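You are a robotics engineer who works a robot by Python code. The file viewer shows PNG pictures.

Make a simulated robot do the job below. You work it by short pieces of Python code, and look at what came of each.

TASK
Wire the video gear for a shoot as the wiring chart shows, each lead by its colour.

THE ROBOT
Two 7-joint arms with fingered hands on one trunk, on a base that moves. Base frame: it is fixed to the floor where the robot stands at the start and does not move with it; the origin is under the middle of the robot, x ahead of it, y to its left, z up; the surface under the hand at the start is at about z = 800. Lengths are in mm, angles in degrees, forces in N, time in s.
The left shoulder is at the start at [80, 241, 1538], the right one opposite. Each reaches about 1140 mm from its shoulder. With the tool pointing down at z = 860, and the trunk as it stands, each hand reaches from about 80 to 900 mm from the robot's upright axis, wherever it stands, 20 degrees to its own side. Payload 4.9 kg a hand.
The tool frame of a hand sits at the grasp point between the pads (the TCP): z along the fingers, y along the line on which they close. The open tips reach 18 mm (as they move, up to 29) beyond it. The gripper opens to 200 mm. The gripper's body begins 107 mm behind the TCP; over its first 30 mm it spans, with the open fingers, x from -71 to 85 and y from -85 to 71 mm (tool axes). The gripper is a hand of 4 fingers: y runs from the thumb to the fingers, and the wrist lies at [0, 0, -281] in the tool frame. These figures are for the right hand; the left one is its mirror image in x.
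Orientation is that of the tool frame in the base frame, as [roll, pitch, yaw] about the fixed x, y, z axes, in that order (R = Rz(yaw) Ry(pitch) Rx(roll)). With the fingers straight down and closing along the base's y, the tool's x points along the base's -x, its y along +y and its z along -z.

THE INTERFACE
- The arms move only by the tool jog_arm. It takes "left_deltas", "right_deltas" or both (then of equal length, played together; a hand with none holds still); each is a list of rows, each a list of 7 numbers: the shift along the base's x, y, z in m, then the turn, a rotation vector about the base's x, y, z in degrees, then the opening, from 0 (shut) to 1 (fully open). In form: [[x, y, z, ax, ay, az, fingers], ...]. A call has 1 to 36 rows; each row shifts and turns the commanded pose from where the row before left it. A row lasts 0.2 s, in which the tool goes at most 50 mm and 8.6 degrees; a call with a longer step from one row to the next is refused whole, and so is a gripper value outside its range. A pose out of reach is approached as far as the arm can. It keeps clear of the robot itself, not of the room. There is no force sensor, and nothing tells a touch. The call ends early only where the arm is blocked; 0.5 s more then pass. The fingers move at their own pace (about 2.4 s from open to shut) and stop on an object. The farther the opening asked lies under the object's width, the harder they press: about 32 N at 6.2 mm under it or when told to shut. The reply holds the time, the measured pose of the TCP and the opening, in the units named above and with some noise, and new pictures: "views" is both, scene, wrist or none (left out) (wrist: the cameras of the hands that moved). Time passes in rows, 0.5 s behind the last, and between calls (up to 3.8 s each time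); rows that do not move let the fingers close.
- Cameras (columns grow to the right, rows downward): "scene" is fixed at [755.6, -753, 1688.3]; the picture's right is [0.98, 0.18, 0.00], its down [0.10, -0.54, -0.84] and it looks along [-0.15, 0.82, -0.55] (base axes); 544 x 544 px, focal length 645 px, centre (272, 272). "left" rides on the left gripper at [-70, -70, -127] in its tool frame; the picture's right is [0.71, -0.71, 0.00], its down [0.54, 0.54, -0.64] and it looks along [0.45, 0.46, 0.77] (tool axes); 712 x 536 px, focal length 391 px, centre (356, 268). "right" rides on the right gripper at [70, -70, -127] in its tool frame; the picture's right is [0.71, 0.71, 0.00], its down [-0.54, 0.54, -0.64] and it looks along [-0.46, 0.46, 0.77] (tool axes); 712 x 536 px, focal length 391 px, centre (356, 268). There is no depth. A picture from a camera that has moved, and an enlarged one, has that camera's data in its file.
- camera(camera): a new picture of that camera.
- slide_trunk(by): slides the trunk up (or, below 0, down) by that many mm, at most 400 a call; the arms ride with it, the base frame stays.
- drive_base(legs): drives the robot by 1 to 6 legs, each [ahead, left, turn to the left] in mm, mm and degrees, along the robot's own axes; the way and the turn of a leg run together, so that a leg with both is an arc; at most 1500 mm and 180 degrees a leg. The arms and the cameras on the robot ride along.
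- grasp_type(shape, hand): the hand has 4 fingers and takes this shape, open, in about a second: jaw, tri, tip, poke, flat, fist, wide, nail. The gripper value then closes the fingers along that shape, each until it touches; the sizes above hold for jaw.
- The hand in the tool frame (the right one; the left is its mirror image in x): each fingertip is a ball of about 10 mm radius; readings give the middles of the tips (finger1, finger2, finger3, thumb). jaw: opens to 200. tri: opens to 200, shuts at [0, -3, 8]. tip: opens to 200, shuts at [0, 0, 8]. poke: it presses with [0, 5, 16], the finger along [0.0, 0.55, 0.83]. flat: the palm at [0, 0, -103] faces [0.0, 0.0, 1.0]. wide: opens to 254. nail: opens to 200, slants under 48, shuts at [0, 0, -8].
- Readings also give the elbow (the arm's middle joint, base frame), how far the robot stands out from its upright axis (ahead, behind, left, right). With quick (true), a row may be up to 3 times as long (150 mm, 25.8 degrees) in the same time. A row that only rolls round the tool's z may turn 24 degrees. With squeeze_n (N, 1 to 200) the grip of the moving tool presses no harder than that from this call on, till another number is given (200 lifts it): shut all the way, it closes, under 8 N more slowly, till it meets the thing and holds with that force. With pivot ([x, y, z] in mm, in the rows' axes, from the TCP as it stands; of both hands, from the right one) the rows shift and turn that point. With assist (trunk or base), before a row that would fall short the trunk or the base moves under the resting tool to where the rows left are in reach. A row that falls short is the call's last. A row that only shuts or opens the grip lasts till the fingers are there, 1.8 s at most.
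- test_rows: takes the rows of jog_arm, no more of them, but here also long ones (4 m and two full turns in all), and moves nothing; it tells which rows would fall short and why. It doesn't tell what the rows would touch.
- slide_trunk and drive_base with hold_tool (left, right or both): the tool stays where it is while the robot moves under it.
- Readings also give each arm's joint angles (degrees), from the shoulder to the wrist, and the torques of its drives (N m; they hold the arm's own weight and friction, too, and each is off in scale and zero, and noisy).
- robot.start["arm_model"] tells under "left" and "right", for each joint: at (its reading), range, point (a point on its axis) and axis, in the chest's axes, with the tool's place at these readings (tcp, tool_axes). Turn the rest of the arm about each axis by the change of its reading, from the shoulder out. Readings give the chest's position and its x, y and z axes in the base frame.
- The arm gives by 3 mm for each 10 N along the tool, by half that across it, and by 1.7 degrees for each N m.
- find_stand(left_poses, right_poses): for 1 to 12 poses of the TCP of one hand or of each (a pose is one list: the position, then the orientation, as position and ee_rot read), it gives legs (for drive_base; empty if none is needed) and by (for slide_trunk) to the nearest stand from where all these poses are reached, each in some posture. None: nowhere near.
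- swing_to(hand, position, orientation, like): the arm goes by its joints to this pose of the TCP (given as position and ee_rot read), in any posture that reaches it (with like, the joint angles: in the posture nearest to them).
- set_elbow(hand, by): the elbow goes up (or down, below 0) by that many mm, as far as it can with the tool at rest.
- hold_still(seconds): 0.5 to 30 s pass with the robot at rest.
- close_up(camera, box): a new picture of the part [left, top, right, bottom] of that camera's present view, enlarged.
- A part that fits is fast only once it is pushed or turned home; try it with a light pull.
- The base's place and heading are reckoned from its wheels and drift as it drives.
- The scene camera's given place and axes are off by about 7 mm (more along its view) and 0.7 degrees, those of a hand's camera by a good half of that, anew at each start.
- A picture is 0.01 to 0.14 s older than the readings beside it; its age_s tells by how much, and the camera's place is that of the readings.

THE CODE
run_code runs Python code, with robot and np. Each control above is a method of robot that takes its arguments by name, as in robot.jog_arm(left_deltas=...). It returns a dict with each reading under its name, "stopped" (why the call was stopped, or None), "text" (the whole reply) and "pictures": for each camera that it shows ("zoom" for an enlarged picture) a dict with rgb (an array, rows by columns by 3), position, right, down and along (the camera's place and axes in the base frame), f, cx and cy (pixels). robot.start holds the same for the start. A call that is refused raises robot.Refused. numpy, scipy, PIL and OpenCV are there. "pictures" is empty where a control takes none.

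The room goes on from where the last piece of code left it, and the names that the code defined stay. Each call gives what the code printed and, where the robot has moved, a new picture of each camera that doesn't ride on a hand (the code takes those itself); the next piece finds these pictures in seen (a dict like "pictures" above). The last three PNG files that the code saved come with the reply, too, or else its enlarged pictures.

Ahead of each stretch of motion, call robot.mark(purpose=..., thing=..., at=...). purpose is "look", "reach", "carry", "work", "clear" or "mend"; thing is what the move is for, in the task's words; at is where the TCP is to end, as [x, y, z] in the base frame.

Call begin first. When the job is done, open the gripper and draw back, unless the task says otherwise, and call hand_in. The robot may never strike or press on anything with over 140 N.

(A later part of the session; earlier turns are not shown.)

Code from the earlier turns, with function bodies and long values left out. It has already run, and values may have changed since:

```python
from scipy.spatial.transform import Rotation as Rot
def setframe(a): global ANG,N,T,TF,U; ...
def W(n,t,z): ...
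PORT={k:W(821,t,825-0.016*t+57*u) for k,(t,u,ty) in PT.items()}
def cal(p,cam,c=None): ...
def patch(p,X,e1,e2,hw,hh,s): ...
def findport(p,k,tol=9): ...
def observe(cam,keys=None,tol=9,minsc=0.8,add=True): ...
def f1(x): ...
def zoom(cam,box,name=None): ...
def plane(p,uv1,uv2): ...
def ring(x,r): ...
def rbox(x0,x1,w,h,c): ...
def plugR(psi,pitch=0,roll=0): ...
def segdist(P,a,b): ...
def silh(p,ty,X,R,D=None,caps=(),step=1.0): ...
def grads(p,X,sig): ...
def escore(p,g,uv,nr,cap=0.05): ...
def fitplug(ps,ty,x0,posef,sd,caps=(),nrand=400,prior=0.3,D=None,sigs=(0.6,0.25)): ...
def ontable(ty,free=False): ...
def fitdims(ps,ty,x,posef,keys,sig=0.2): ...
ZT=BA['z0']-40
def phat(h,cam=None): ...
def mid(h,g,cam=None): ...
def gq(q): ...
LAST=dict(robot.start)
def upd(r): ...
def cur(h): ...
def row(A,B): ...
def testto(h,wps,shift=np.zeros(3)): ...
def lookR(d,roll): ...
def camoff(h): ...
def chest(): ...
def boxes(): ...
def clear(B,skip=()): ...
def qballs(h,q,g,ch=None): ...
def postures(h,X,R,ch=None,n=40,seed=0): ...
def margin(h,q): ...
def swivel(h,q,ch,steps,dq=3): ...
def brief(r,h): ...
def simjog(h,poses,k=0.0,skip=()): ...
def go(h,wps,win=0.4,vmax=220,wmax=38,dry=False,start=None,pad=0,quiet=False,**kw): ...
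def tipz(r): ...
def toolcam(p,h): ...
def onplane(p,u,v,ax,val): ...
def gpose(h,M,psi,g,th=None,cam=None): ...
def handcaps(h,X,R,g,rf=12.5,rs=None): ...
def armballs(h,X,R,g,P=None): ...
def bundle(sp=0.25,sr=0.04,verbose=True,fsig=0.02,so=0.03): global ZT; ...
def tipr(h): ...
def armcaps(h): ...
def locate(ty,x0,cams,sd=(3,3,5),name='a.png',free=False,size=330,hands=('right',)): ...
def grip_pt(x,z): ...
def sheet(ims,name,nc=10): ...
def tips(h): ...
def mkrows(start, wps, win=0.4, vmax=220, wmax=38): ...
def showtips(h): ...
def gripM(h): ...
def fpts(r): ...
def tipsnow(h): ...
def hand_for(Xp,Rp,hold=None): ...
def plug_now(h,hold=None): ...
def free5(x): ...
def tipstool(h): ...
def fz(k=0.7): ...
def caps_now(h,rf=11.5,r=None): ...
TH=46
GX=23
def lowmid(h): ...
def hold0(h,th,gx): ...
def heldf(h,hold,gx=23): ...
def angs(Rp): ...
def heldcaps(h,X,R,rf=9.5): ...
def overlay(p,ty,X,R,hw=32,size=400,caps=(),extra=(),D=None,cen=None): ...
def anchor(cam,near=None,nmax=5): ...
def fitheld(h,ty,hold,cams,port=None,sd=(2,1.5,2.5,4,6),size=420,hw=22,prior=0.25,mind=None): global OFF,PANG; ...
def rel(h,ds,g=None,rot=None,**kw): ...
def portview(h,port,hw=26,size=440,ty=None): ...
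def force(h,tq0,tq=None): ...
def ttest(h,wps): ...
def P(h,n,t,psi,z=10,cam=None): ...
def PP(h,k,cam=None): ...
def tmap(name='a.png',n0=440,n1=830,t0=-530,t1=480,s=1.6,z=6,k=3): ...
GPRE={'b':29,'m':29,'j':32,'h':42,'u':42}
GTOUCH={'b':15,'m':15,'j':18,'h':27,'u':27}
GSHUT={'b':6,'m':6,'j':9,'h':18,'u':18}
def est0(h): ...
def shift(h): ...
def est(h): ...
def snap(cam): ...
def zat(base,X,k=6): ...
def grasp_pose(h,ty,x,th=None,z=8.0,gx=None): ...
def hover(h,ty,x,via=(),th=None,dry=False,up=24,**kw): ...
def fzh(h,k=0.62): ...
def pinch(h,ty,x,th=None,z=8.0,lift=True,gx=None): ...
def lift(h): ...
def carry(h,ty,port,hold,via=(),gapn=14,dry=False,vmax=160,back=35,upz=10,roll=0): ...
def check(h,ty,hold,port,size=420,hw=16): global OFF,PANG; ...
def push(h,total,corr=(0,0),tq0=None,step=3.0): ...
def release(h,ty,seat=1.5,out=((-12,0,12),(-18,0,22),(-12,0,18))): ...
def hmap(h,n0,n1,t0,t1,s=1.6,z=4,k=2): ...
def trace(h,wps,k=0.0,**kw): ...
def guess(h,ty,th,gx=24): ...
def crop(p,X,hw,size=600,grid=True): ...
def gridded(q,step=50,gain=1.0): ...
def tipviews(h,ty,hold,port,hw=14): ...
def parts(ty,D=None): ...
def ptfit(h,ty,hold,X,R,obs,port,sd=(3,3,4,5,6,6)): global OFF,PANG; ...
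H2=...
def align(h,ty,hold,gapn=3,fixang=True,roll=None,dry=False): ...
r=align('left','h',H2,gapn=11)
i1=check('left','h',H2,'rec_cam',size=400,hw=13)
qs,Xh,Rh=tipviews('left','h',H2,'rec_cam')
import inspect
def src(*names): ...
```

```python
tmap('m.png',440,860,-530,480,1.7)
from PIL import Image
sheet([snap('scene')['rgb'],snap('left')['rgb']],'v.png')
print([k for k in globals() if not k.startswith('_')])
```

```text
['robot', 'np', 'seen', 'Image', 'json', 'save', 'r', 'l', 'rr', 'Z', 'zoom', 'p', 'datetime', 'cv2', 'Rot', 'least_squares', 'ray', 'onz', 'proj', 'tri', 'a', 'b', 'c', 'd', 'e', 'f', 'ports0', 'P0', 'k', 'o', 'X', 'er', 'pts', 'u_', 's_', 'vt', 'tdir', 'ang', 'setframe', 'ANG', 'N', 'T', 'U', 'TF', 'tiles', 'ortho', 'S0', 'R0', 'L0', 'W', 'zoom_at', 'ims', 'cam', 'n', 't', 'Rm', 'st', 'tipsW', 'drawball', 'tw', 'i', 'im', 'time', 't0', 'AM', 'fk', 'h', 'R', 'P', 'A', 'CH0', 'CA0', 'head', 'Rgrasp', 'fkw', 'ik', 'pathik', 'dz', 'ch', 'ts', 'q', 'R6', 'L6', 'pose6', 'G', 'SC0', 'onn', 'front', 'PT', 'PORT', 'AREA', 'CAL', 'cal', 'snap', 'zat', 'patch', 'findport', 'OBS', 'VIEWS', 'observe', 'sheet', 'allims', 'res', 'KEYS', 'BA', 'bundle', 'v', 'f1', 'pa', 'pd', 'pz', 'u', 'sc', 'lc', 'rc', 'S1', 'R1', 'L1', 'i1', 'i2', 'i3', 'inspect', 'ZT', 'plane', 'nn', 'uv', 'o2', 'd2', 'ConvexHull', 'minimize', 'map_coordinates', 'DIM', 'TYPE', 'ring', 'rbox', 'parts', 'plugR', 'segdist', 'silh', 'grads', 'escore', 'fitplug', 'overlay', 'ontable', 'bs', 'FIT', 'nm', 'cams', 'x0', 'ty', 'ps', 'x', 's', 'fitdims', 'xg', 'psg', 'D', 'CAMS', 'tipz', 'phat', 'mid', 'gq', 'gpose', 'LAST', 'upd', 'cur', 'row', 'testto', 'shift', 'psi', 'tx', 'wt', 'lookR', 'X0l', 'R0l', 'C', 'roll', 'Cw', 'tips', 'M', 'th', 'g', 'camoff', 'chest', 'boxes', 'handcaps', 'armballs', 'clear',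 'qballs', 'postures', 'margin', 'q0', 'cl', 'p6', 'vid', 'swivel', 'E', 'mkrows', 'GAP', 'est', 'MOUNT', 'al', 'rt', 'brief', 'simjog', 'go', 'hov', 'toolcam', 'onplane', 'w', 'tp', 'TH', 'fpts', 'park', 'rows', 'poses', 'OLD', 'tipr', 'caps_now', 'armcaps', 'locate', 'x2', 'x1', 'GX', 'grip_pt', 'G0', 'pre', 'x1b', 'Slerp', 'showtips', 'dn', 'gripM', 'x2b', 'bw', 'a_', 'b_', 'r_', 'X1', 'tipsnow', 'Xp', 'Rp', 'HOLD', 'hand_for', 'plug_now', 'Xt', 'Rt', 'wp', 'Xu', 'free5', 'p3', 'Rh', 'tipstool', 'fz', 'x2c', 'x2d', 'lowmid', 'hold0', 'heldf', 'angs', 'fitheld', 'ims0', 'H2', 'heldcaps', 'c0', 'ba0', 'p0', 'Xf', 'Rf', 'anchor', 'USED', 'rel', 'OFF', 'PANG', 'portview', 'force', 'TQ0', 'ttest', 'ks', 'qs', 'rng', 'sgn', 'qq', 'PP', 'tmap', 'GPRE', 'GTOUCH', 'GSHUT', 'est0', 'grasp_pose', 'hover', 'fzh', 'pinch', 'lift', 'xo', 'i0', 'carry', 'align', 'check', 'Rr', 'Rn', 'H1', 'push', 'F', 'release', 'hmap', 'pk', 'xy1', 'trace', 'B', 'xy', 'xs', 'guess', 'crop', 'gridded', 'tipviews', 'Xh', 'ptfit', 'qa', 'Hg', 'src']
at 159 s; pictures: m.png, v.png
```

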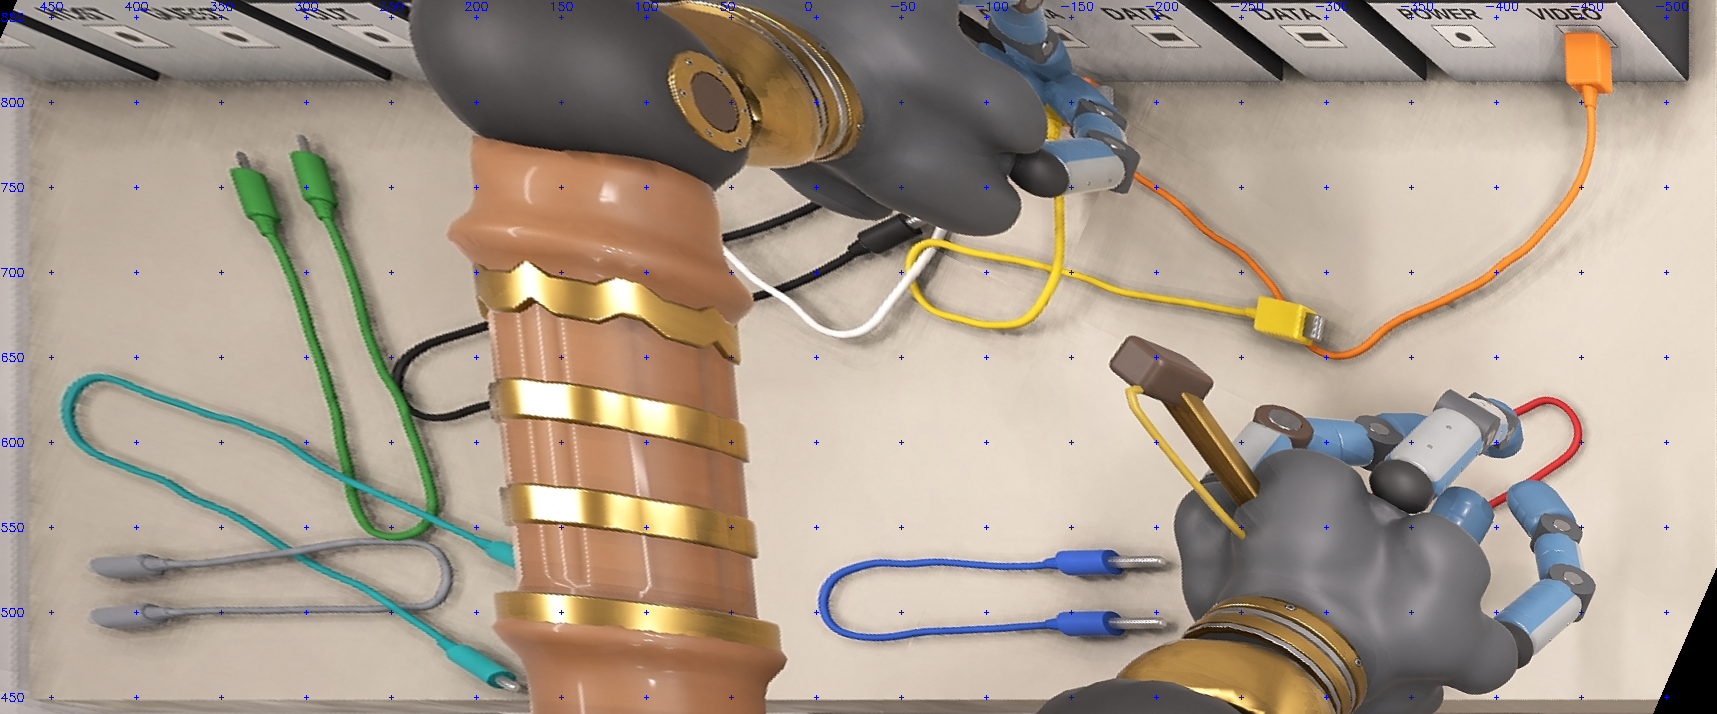

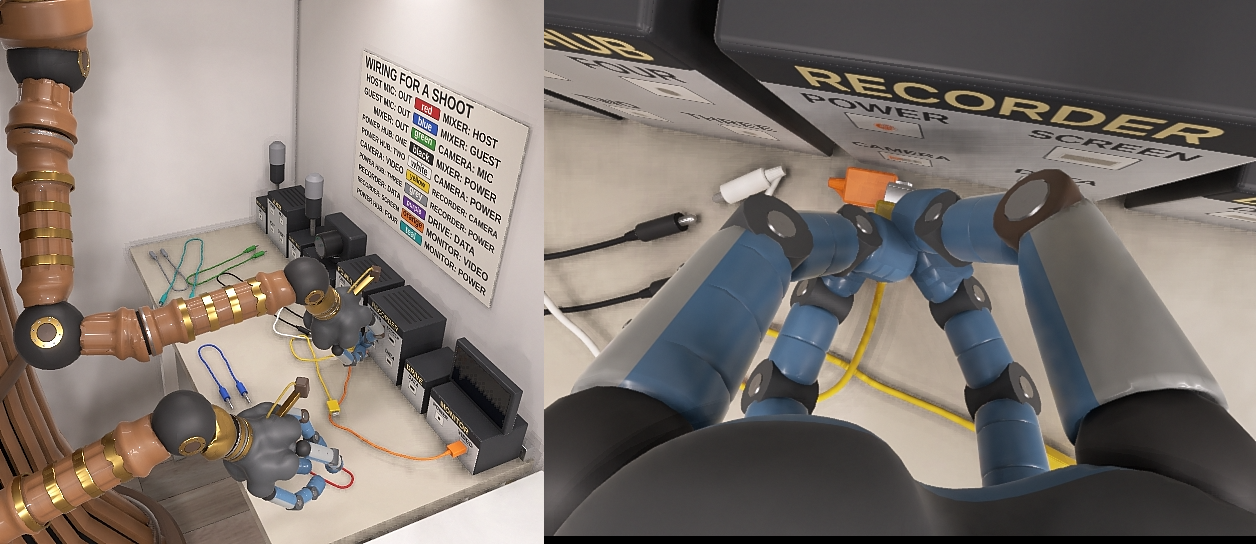

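```python
r=upd(robot.camera(camera='left'));print([k for k in r if k not in('pictures','text')])
showtips('left');X,R=est('left');print(f1(X@TF-[0,0,ZT]),np.round(R.T@TF,2),LAST['left_finger_gap'])
Xp=X+R@H2[0];Rp=R@H2[1];print('plug face',f1(Xp@TF-[0,0,ZT]),angs(Rp))
ims=[]
for c in ['left','scene','right']:
    b=snap(c)
    try:
        p=zat(b,Xp-Rp[:,0]*10,3 if c=='left' else 6);ims.append(p['rgb'])
    except Exception as e: print(c,e)
sheet(ims,'a.png')
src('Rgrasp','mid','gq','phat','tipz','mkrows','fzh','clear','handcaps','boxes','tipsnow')
```

```text
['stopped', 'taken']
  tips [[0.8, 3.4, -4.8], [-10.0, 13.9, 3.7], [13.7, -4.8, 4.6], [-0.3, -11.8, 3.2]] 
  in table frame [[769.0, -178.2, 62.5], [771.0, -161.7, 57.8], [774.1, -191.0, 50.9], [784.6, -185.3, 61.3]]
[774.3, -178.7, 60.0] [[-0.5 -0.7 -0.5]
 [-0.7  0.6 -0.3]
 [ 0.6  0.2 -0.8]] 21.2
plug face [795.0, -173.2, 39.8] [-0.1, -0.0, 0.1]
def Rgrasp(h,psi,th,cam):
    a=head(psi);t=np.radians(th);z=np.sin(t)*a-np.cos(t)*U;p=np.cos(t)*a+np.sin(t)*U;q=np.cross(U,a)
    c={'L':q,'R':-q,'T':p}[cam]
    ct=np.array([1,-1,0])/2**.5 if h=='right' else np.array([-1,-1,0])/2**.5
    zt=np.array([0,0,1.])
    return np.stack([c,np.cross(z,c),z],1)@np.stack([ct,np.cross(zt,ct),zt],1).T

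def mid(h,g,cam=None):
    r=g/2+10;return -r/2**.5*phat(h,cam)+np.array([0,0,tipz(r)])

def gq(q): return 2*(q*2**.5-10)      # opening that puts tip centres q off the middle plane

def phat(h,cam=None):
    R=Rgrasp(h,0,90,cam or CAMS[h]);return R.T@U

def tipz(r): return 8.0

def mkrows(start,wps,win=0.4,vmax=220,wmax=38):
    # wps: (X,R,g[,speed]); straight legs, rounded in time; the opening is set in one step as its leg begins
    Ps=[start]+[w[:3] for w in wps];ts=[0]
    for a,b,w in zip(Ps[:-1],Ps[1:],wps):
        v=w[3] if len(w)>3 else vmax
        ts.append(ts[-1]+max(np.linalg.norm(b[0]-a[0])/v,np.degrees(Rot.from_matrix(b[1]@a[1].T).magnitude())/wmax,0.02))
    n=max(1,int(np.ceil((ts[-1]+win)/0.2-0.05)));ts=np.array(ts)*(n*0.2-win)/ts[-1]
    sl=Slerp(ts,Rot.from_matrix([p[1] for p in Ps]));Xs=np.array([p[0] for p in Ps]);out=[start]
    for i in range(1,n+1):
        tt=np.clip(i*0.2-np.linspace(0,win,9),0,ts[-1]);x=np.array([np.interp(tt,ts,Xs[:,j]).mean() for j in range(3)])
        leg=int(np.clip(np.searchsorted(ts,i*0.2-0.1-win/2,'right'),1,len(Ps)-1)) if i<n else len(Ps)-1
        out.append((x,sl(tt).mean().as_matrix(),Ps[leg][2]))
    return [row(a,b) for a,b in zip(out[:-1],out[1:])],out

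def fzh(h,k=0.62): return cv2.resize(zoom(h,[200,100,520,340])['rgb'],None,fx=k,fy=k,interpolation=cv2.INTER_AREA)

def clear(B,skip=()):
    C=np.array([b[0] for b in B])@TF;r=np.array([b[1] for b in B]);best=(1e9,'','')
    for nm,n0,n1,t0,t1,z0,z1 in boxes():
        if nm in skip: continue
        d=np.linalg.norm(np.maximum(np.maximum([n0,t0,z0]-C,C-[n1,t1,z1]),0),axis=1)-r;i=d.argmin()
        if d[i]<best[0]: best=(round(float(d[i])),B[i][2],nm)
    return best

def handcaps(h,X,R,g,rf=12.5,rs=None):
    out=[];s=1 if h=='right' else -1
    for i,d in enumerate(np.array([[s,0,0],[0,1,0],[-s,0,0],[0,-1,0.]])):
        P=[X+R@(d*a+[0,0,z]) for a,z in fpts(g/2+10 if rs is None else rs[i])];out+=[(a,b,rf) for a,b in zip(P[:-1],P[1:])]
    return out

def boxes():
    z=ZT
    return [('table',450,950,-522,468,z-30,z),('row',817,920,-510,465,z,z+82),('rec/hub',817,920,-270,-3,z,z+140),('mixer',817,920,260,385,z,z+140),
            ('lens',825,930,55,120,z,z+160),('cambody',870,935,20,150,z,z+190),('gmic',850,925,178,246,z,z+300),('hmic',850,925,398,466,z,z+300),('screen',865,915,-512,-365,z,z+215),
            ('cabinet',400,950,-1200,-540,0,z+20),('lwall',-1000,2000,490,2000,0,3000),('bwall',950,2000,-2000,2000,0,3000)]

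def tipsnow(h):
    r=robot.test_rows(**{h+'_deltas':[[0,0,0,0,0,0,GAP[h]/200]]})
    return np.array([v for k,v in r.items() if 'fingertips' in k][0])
at 159 s; pictures: a.png
```

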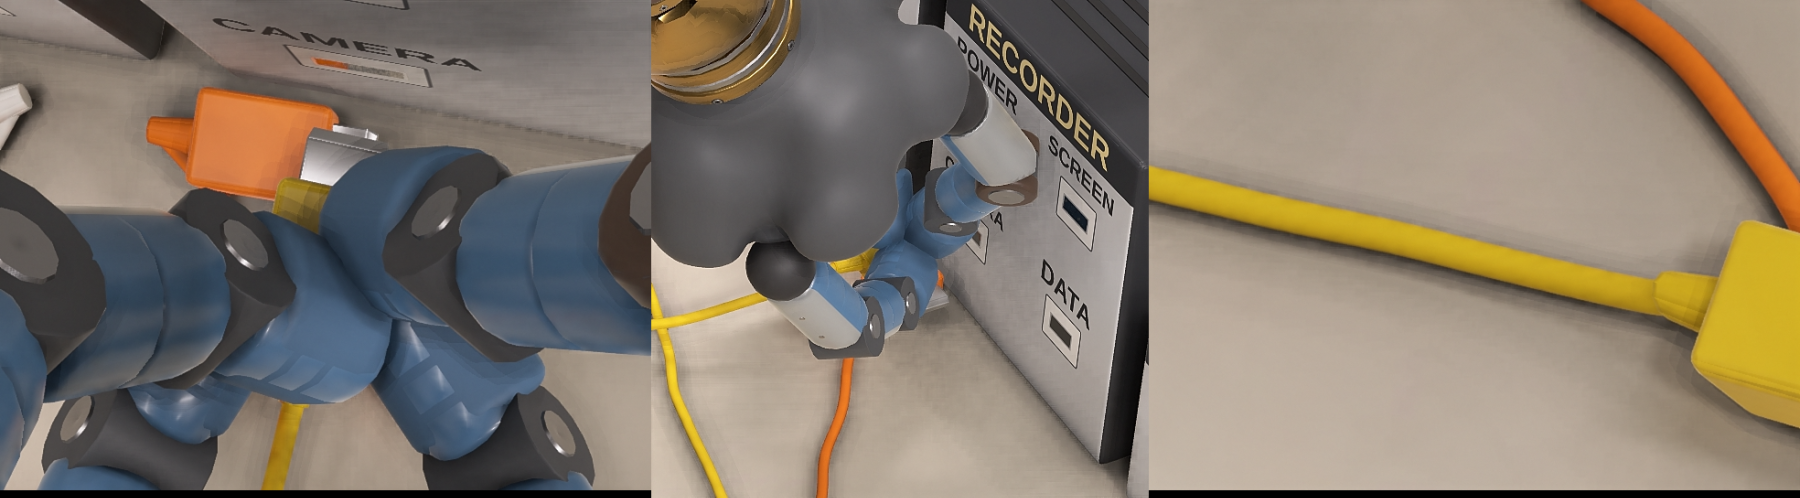

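```python
h='left'
Xs,Rs=hand_for(W(745,-146,ZT+6.6),plugR(0),H2)
X1,R1=grasp_pose(h,'h',(745,-146,0),45)
print(GX,GTOUCH,TH)
for i,d in enumerate(np.array([[-1,0,0],[0,1,0],[1,0,0],[0,-1,0.]])): print(f1((Xs+Rs@(d*31+[0,0,8]))@TF-[0,0,ZT]))
X,R=est(h)
wp=[(Xs+U*18,Rs,18,80),(Xs,Rs,18,40)]
trace(h,wp+[(X1+U*24,R1,42)])
```

```text
23 {'b': 15, 'm': 15, 'j': 18, 'h': 27, 'u': 27} 46
[742.5, -126.8, 35.8]
[706.8, -130.2, 10.7]
[714.9, -172.9, 4.8]
[750.7, -169.5, 30.0]
11 rows; q [ 72. -38. -52. 122. -33. -51. 141.] err 0 elbow t [-194, -188, -175, -167, -150, -102] clear (14, 'finger', 'rec/hub')
   ['every row is in reach']
at 159 s; pictures: scene
```

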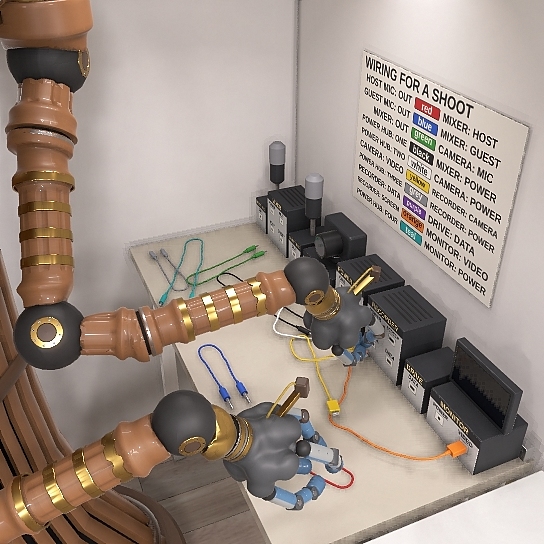

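```python
robot.mark(purpose='mend',thing='yellow lead plug',at=[float(v) for v in Xs])
go(h,wp,win=0.2)
go(h,[(Xs+U*5,Rs,42,15),(X1+U*24,R1,42,60)],win=0.2)
x,ims=locate('h',(745,-146,0),['left','scene'],sd=(6,6,12),name=None,hands=('left',),size=440)
sheet(ims+[fzh(h)],'a.png')
```

```text
left t 161.2 stop None gap 20.9 q [ 87. -43. -65. 114. -54. -60. 151.] elb [ 158. -163. 1066.] tq [-0.48, -14.73, -11.5, 12.8, -0.25, 1.19, 0.08]
  err [-1.7, 0.2, 0.3] [ 0.1 -0.1  0.3]
left t 162.6 stop None gap 42.2 q [ 72. -38. -52. 123. -32. -51. 140.] elb [ 118.  -93. 1040.] tq [-0.5, -8.89, -9.93, 14.14, 0.17, 1.84, 0.07]
  err [2.8, -0.0, -0.2] [-0.3  0.  -0.1]
plug [740.6, -149.7, 1.3] 0.68
at 163 s; pictures: scene, a.png
```

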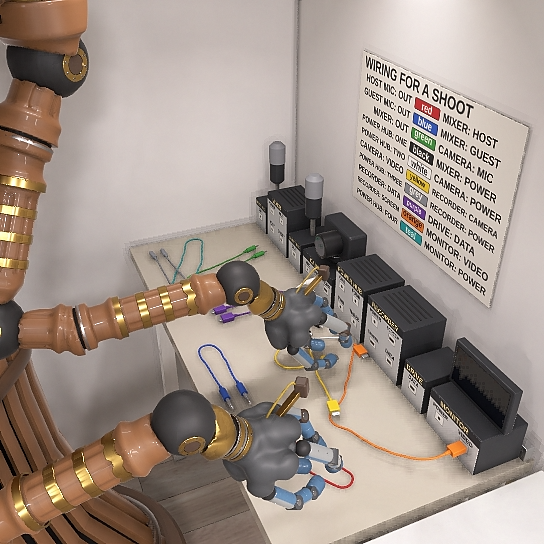

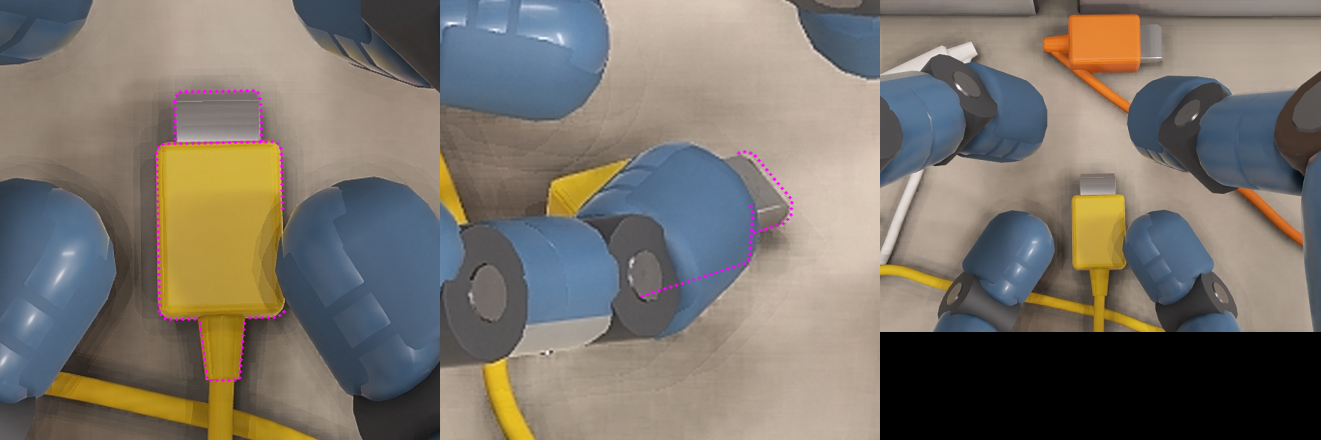

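```python
def pinch(h,ty,x,th=None,z=8.0,gx=None,sq=200,gs=None):
    X1,R1=grasp_pose(h,ty,x,th,z,gx)
    r=go(h,[(X1+U*3,R1,GPRE[ty],40)],win=0.2,quiet=True);print('  down',[f1(t) for t in (tips(h)@TF-[0,0,ZT])[1:3]],r[h+'_joint torques'],f1((est(h)[0]-X1)@TF));ims=[fzh(h)]
    r=rel(h,[[0,0,-2],[0,0,-1],[0,0,0]],GSHUT[ty] if gs is None else gs,squeeze_n=sq);print('  shut',[f1(t) for t in (tips(h)@TF-[0,0,ZT])[1:3]]);ims+=[fzh(h)]
    return ims
robot.mark(purpose='reach',thing='yellow lead plug',at=[float(v) for v in grasp_pose(h,'h',x,45)[0]])
ims=pinch(h,'h',x,45,sq=15,gx=22)
sheet(ims,'a.png')
```

```text
down [[715.1, -125.8, 10.6], [715.7, -170.9, 10.7]] [-1.08, -10.58, -8.96, 11.42, 0.16, 0.93, 0.15] [-1.1, 1.2, 4.6]
left t 164.8 stop None gap 26.2 tq [-1.66, -10.03, -9.31, 14.83, 0.1, 1.86, 0.14] 
  tips [[-8.3, 0.7, 1.0], [-6.4, 18.6, 5.2], [17.4, -6.2, 5.3], [-0.2, -11.9, 2.5]]
  shut [[720.3, -131.6, 16.2], [721.5, -166.0, 16.5]]
at 165 s; pictures: scene, a.png
```

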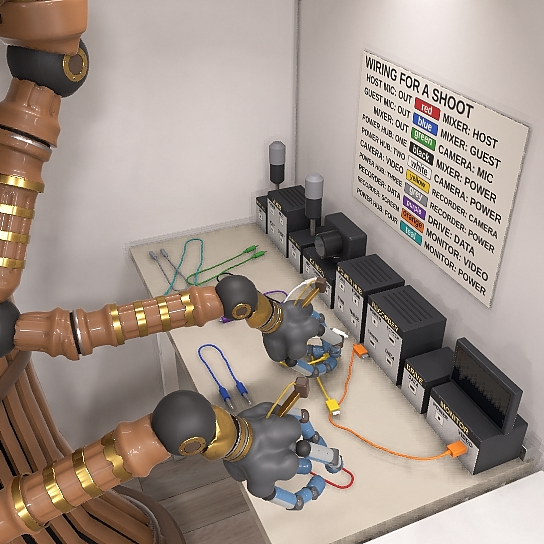

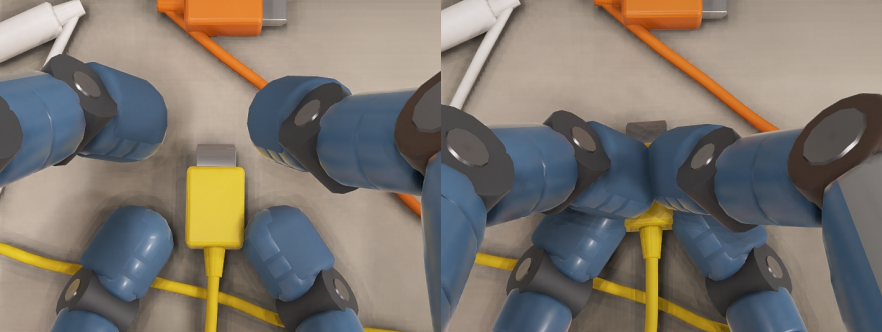

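```python
print(f1(tipsnow(h)@TF-[0,0,ZT]) if False else [f1(t) for t in tipstool(h)])
C=W(730,-149,ZT+10)
sheet([zat(snap('left'),C,4)['rgb'],zat(snap('scene'),C,6)['rgb'],zat(snap('right'),C,4)['rgb']],'a.png')
```

```text
[[-7.9, 1.4, 1.3], [-4.7, 18.0, 5.7], [18.2, -7.7, 4.7], [0.9, -12.2, 3.2]]
at 166 s; pictures: scene, a.png
```

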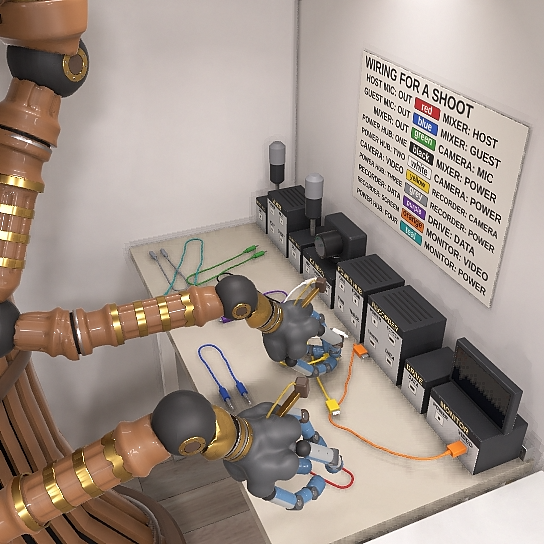

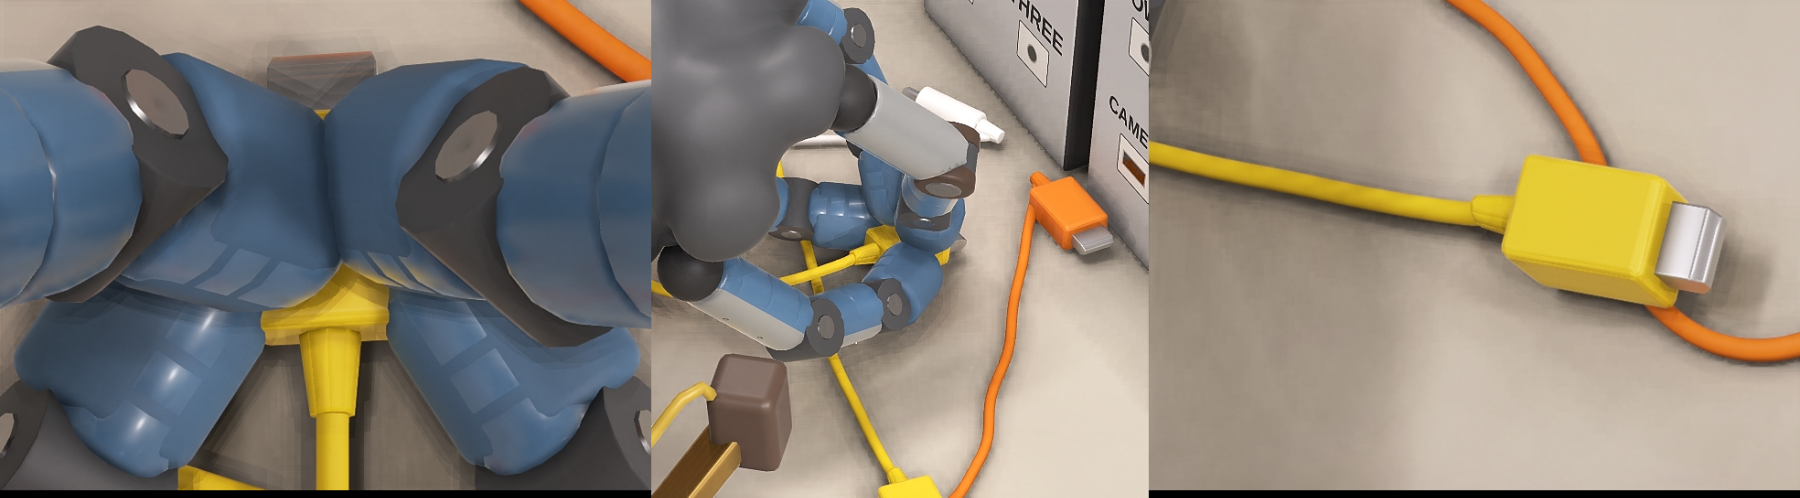

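```python
H0=hold0(h,45,22);Hg=(H0[0]+H0[1]@np.array([-1.5,0,-7]),H0[1]@Rot.from_euler('ZYX',[0,12,0],degrees=True).as_matrix())
X,R=est(h);print(f1((X+R@Hg[0])@TF-[0,0,ZT]),angs(R@Hg[1]))
Xt,Rt=hand_for(PORT['rec_cam']-N*(9+20),plugR(0,-4),Hg)
robot.mark(purpose='carry',thing='yellow lead plug',at=[float(v) for v in Xt])
r=go(h,[(X+U*14,R,18,40),(Xt,Rt,18,70)],win=0.3);print(r['left_fingertips'])
Hy,ims=fitheld(h,'h',Hg,['left','scene'],'rec_cam',sd=(2.5,2,3,5,8,5));sheet(ims,'a.png')
```

```text
[741.7, -148.5, 6.4] [1.1, -12.0, 0.1]
left t 167.8 stop None gap 21.4 q [ 74. -37. -56. 117. -39. -40. 146.] elb [ 132.  -99. 1036.] tq [-0.85, -8.91, -9.82, 14.35, 0.04, 2.14, 0.13]
  err [-0.3, 0.6, -0.9] [-0.1 -0.1 -0. ]
[[-9.1, 0.5, 2.1], [-6.7, 18.2, 7.1], [16.3, -6.5, 4.4], [0.0, -10.3, 3.3]]
  left anchored [0.5, -1.2, -0.6] 5
  rays miss by [2.4, 2.4]
held [10.3, -0.1, -7.9, 2.1, -6.0, -3.6] 0.41 angles [2.1, -9.9, -3.5] tip-port [-10.4, 0.4, -14.0]
at 168 s; pictures: scene, a.png
```

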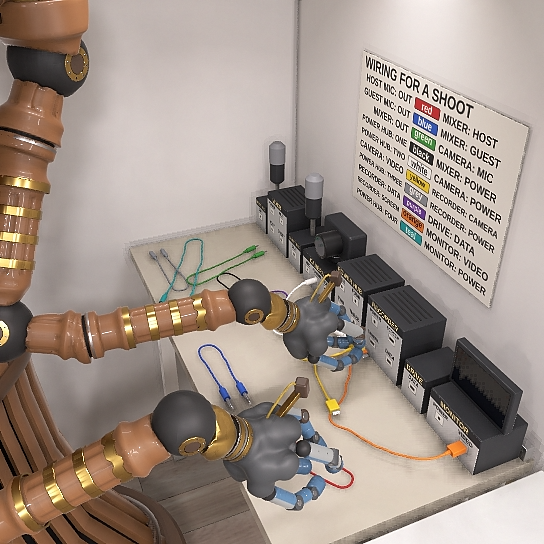

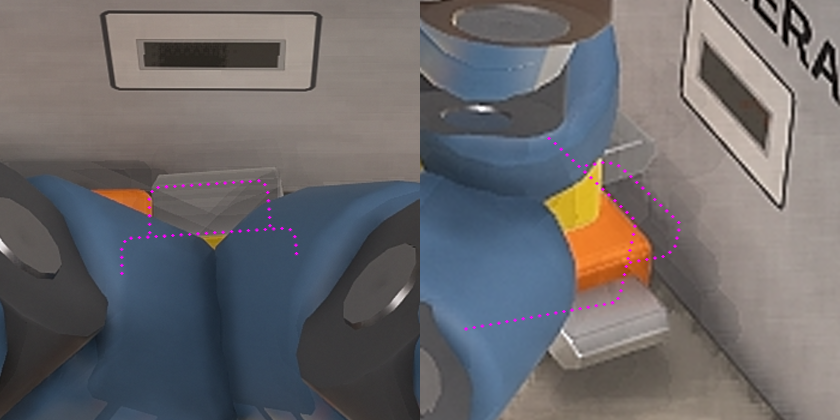

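```python
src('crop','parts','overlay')
qs,Xh,Rh=tipviews(h,'h',Hg,'rec_cam',hw=16)
sheet([gridded(q,gain=1.25) for q in qs],'a.png')
C=Xh+Rh@Hg[0]
sheet([zat(snap('left'),C-N*15,3)['rgb'],zat(snap('scene'),C-N*10,6)['rgb']],'b.png')
```

```text
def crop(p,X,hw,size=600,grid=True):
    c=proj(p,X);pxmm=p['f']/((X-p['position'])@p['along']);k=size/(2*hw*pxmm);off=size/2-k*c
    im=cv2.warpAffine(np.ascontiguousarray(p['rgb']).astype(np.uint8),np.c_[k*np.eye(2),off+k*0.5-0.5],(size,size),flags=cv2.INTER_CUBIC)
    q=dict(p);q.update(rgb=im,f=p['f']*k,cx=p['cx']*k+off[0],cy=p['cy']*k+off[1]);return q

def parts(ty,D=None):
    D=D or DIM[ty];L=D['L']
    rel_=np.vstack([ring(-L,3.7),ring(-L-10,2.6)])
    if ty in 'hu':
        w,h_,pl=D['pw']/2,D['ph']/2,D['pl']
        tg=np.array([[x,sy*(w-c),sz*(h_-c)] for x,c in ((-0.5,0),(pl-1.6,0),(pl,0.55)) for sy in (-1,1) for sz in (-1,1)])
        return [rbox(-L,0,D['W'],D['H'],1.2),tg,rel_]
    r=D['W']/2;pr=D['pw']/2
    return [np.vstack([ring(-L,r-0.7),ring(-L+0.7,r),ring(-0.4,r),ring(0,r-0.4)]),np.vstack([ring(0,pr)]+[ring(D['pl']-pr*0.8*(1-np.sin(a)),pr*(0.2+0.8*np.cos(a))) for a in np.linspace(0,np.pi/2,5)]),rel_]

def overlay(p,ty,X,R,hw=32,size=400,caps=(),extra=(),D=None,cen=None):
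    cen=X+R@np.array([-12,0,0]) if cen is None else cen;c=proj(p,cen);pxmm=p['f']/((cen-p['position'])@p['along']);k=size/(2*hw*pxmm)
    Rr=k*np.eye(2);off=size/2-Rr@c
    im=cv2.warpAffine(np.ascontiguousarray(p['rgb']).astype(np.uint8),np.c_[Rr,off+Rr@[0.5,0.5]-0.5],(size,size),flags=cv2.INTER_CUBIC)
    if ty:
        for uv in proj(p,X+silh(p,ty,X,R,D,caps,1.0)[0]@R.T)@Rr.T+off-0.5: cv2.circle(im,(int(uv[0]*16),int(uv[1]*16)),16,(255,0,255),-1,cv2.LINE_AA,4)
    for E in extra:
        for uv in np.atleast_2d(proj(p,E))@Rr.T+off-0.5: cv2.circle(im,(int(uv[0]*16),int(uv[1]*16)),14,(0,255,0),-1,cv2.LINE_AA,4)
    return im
at 168 s; pictures: a.png, b.png
```

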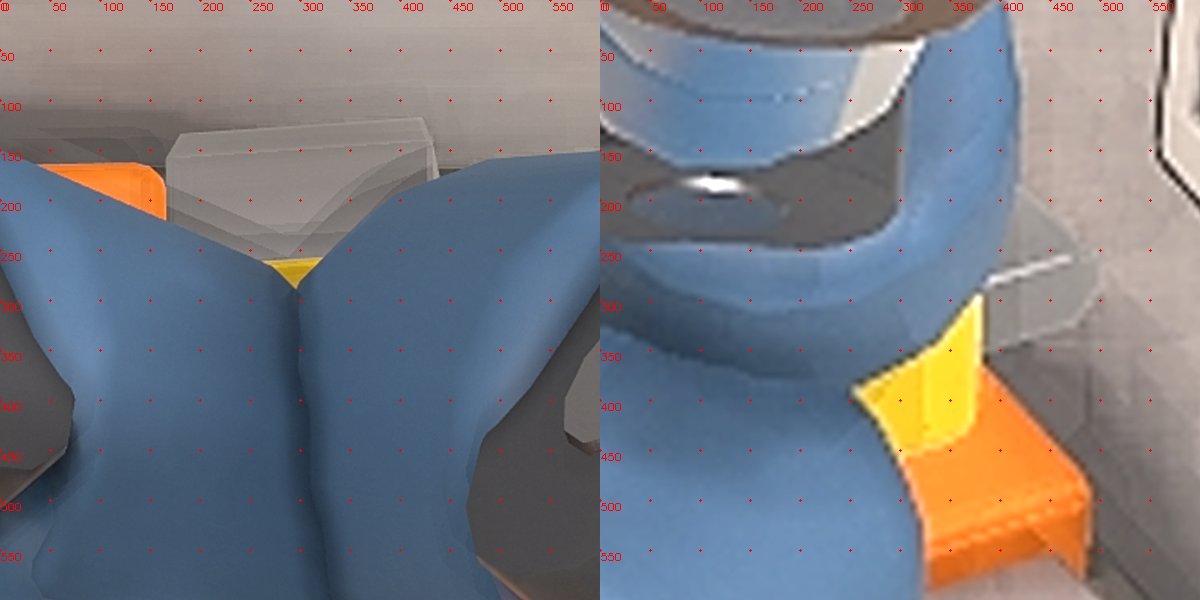

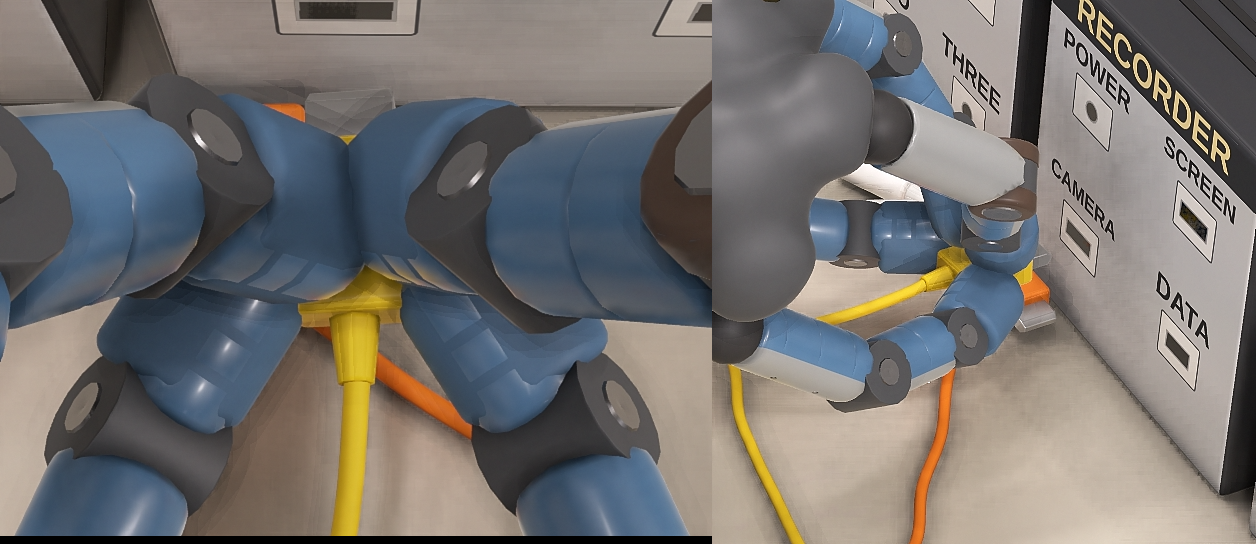

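```python
s_,ks=anchor(h,'rec_cam')
Cb=Xh+Rh@(Hg[0]+Hg[1]@np.array([-32,0,0]))
pl_=zat(snap('left'),Cb,6);pl_['position']=pl_['position']+s_
qb=[crop(pl_,Cb,16),crop(zat(snap('scene'),Cb,6),Cb,16)]
sheet([gridded(q,gain=1.1) for q in qb],'a.png')
```

```text
at 168 s; pictures: a.png
```

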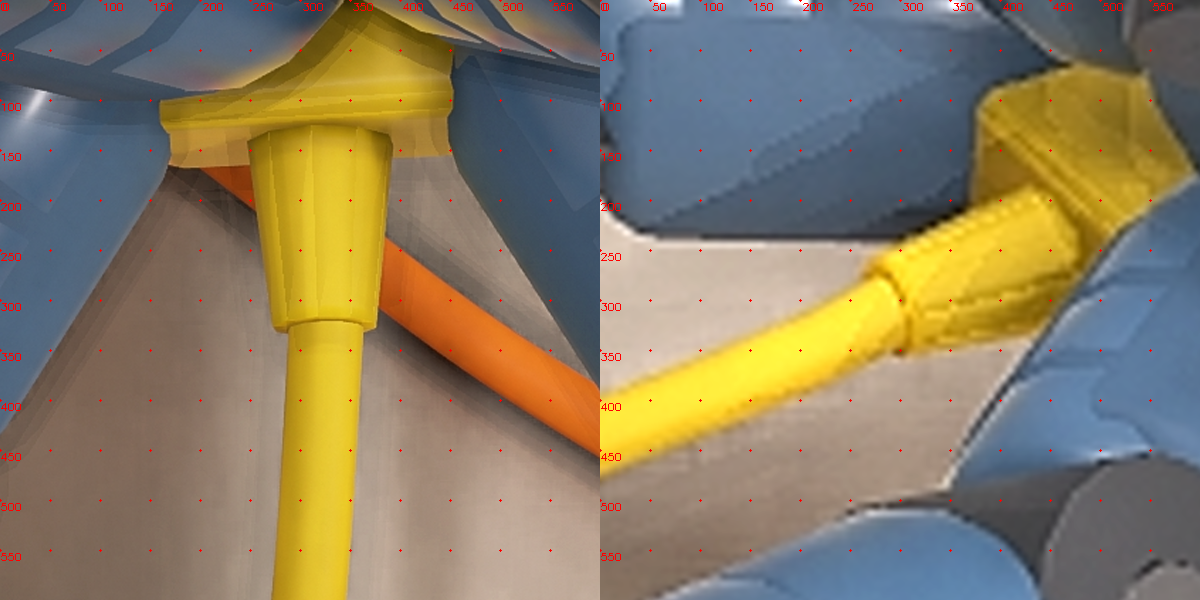

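```python
obs=[(qs[0],(7.4,6.9,2.15),(168,156),3),(qs[0],(7.4,-6.9,2.15),(430,143),3),(qs[0],(9,6.45,1.7),(180,133),3),(qs[0],(9,-6.45,1.7),(422,117),3),
(qs[1],(7.4,-6.9,2.15),(472,256),4),(qs[1],(7.4,-6.9,-2.15),(478,322),6),(qs[1],(9,-6.45,1.7),(495,262),8),
(qb[0],(-38,0,0),(325,327),4),(qb[1],(-38,0,0),(290,312),5),(qb[1],(-27.6,9.6,5.6),(382,100),6),(qb[0],(-27.6,9.6,5.6),(163,112),6)]
Hy=ptfit(h,'h',Hg,Xh,Rh,obs,'rec_cam')
Xp=Xh+Rh@Hy[0];Rp=Rh@Hy[1]
sheet([overlay(q,'h',Xp,Rp,hw=16,size=450,cen=c) for q,c in zip(qs+qb,[Xp+Rp[:,0]*5]*2+[Cb]*2)],'a.png');print([f1(t) for t in tipstool(h)])
```

```text
x [4.1, -1.3, 1.6, 2.2, 3.6, -3.3] res [0.1, 0.0, 0.5, -0.6, -1.0, -0.6, -0.0, 0.1, 2.3, 1.5, -0.2, 0.9, 0.8, -0.7, 2.5, 0.7, -0.2, 1.1, -2.7, -2.8, -4.1, 1.7] sd [0.1, 0.1, 0.2, 0.2, 0.4, 1.3] 
tip-port [-15.4, -0.7, 1.3] [2.2, -0.3, -3.2]
[[-7.6, -0.1, 1.6], [-6.3, 16.4, 6.4], [17.1, -8.4, 4.5], [0.7, -12.6, 2.2]]
at 168 s; pictures: scene, a.png
```

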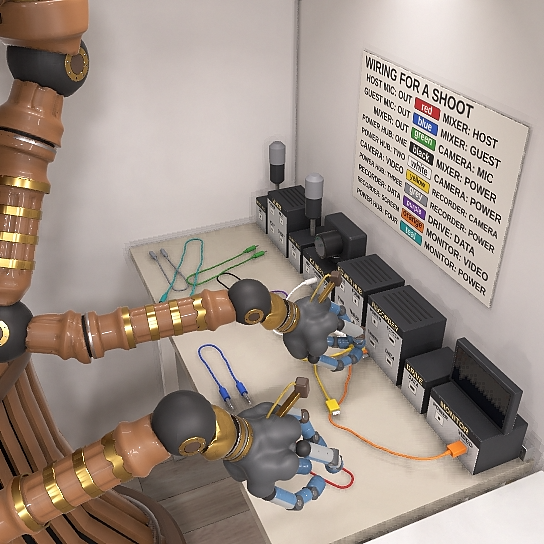

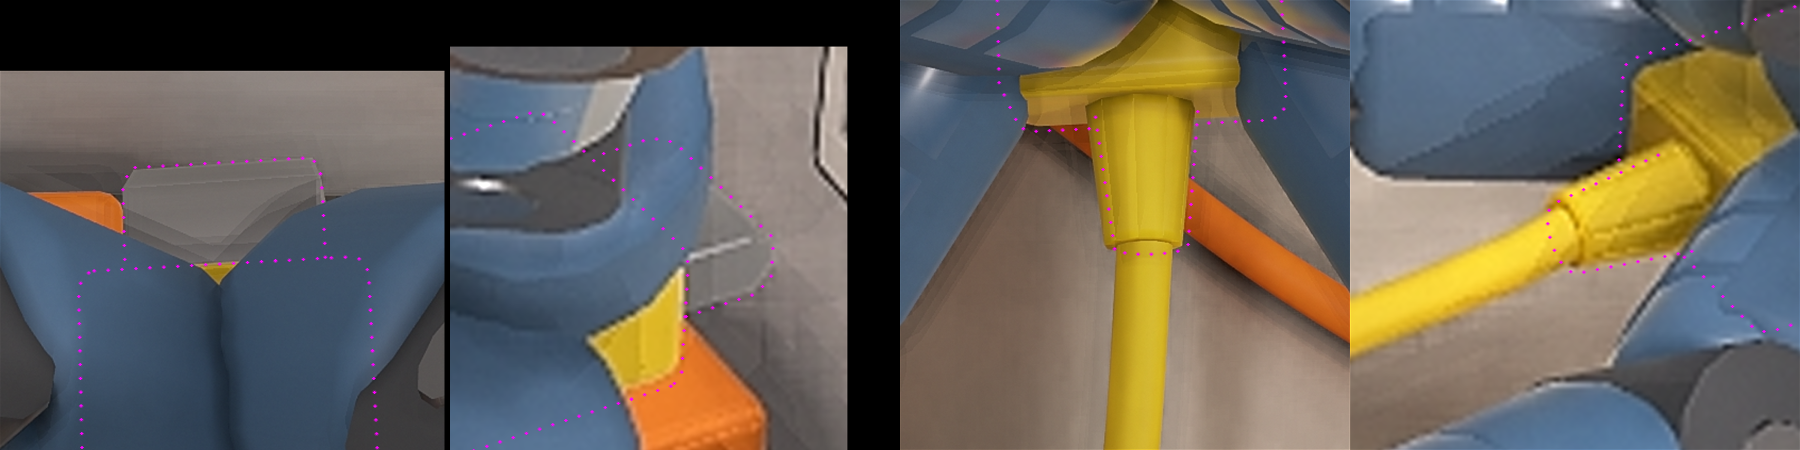

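```python
Hy=ptfit(h,'h',Hg,Xh,Rh,obs[:-2],'rec_cam')
align(h,'h',Hy,3.5)
ims=check(h,'h',Hy,'rec_cam',size=520,hw=13);sheet(ims,'a.png');TQ0=LAST[h+'_joint torques'];print(LAST[h+'_fingertips'])
```

```text
x [4.1, -1.0, 1.7, 1.6, 3.5, -5.1] res [0.1, 0.4, 0.3, -0.5, -0.9, -0.3, -0.0, 0.2, 1.7, 0.5, -0.3, 0.5, 0.6, -1.1, 0.3, 0.9, -1.3, -0.3] sd [0.1, 0.1, 0.3, 0.3, 0.5, 1.5] 
tip-port [-15.5, -0.8, 1.4] [1.6, -0.4, -5.1]
check [-0.3, -0.4, 0.5] 3 tip-port [-3.9, -0.7, 0.5] [0.2, -0.3, 0.1]
[[-9.1, 0.5, 2.1], [-6.7, 18.2, 7.1], [16.3, -6.5, 4.4], [0.0, -10.3, 3.3]]
at 169 s; pictures: scene, a.png
```

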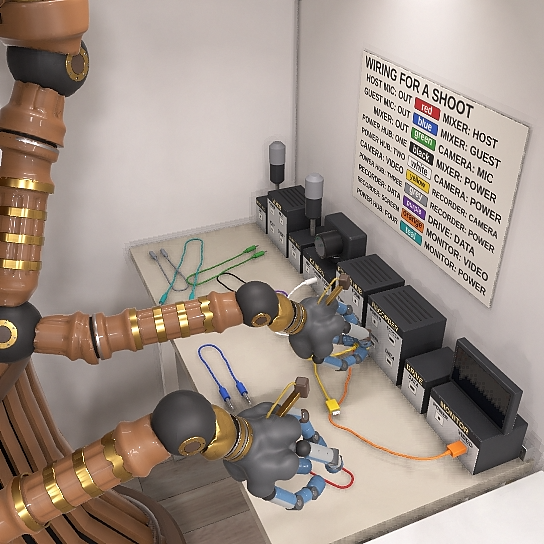

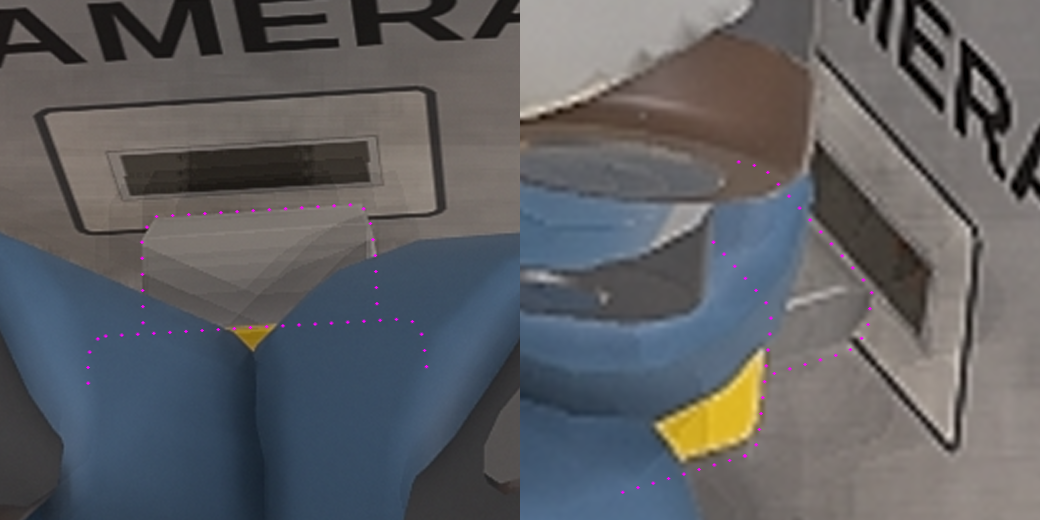

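```python
X,R=est(h);print('face',f1((X+R@Hy[0])@TF));showtips(h)
robot.mark(purpose='work',thing='yellow lead into recorder camera socket',at=[float(v) for v in X+N*17])
F=push(h,16.5,(0.6,-0.3))
sheet(portview(h,'rec_cam',hw=22,size=520),'a.png')
```

```text
face [801.9, -174.6, 839.7]
  tips [[-9.1, 0.5, 2.1], [-6.7, 18.2, 7.1], [16.3, -6.5, 4.4], [0.0, -10.3, 3.3]] 
  in table frame [[782.3, -169.0, 58.0], [778.0, -156.9, 44.7], [775.8, -190.7, 44.3], [783.6, -183.1, 57.0]]
left t 170.7 stop None gap 21.8 tq [0.74, -4.92, -9.23, 14.6, -0.04, 3.39, 0.11] 
  tips [[-8.2, 1.3, 1.4], [-6.0, 18.2, 7.2], [16.3, -6.5, 4.4], [0.0, -10.3, 3.3]]
  force [11.7, -0.7, -3.1]
at 171 s; pictures: scene, a.png
```

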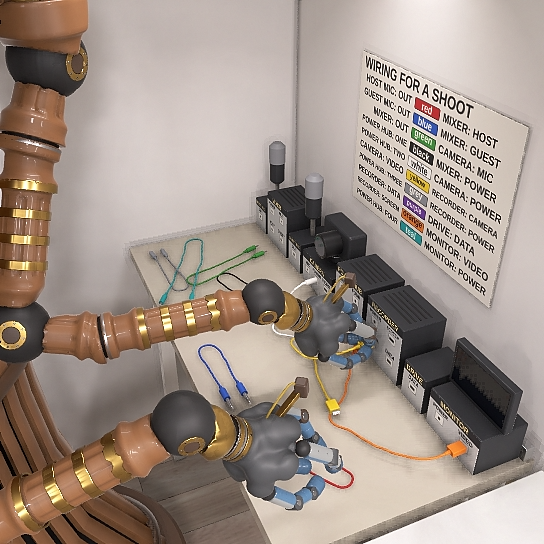

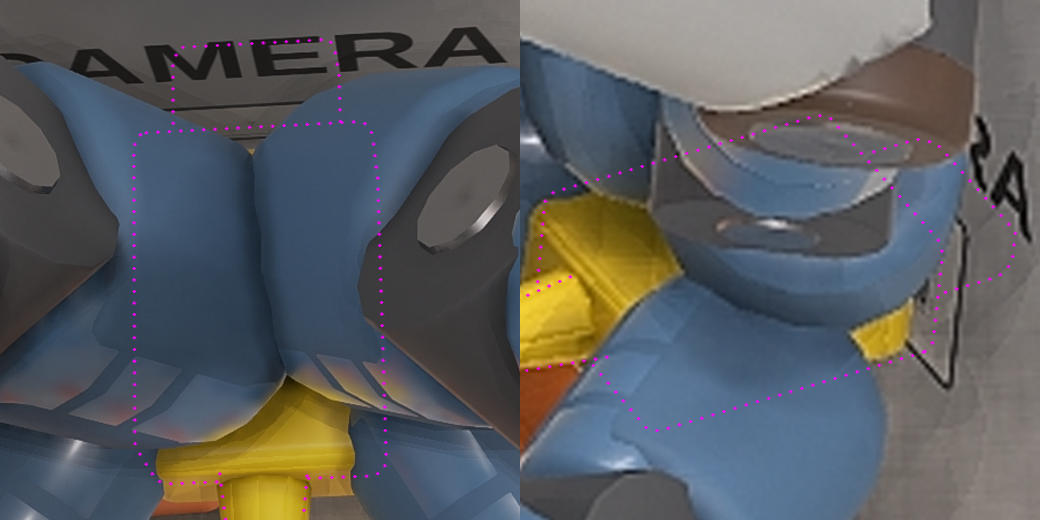

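```python
F=push(h,4,step=2)
sheet(portview(h,'rec_cam',hw=22,size=520),'a.png');X,R=est(h);print('face',f1((X+R@Hy[0])@TF))
```

```text
left t 171.3 stop None gap 21.8 tq [2.83, -2.81, -9.9, 15.55, -0.21, 4.1, 0.07] 
  tips [[-8.2, 1.3, 1.4], [-6.0, 18.2, 7.2], [16.3, -6.5, 4.4], [0.0, -10.3, 3.3]]
  force [15.8, -0.5, -2.9]
face [815.7, -174.4, 840.0]
at 171 s; pictures: scene, a.png
```

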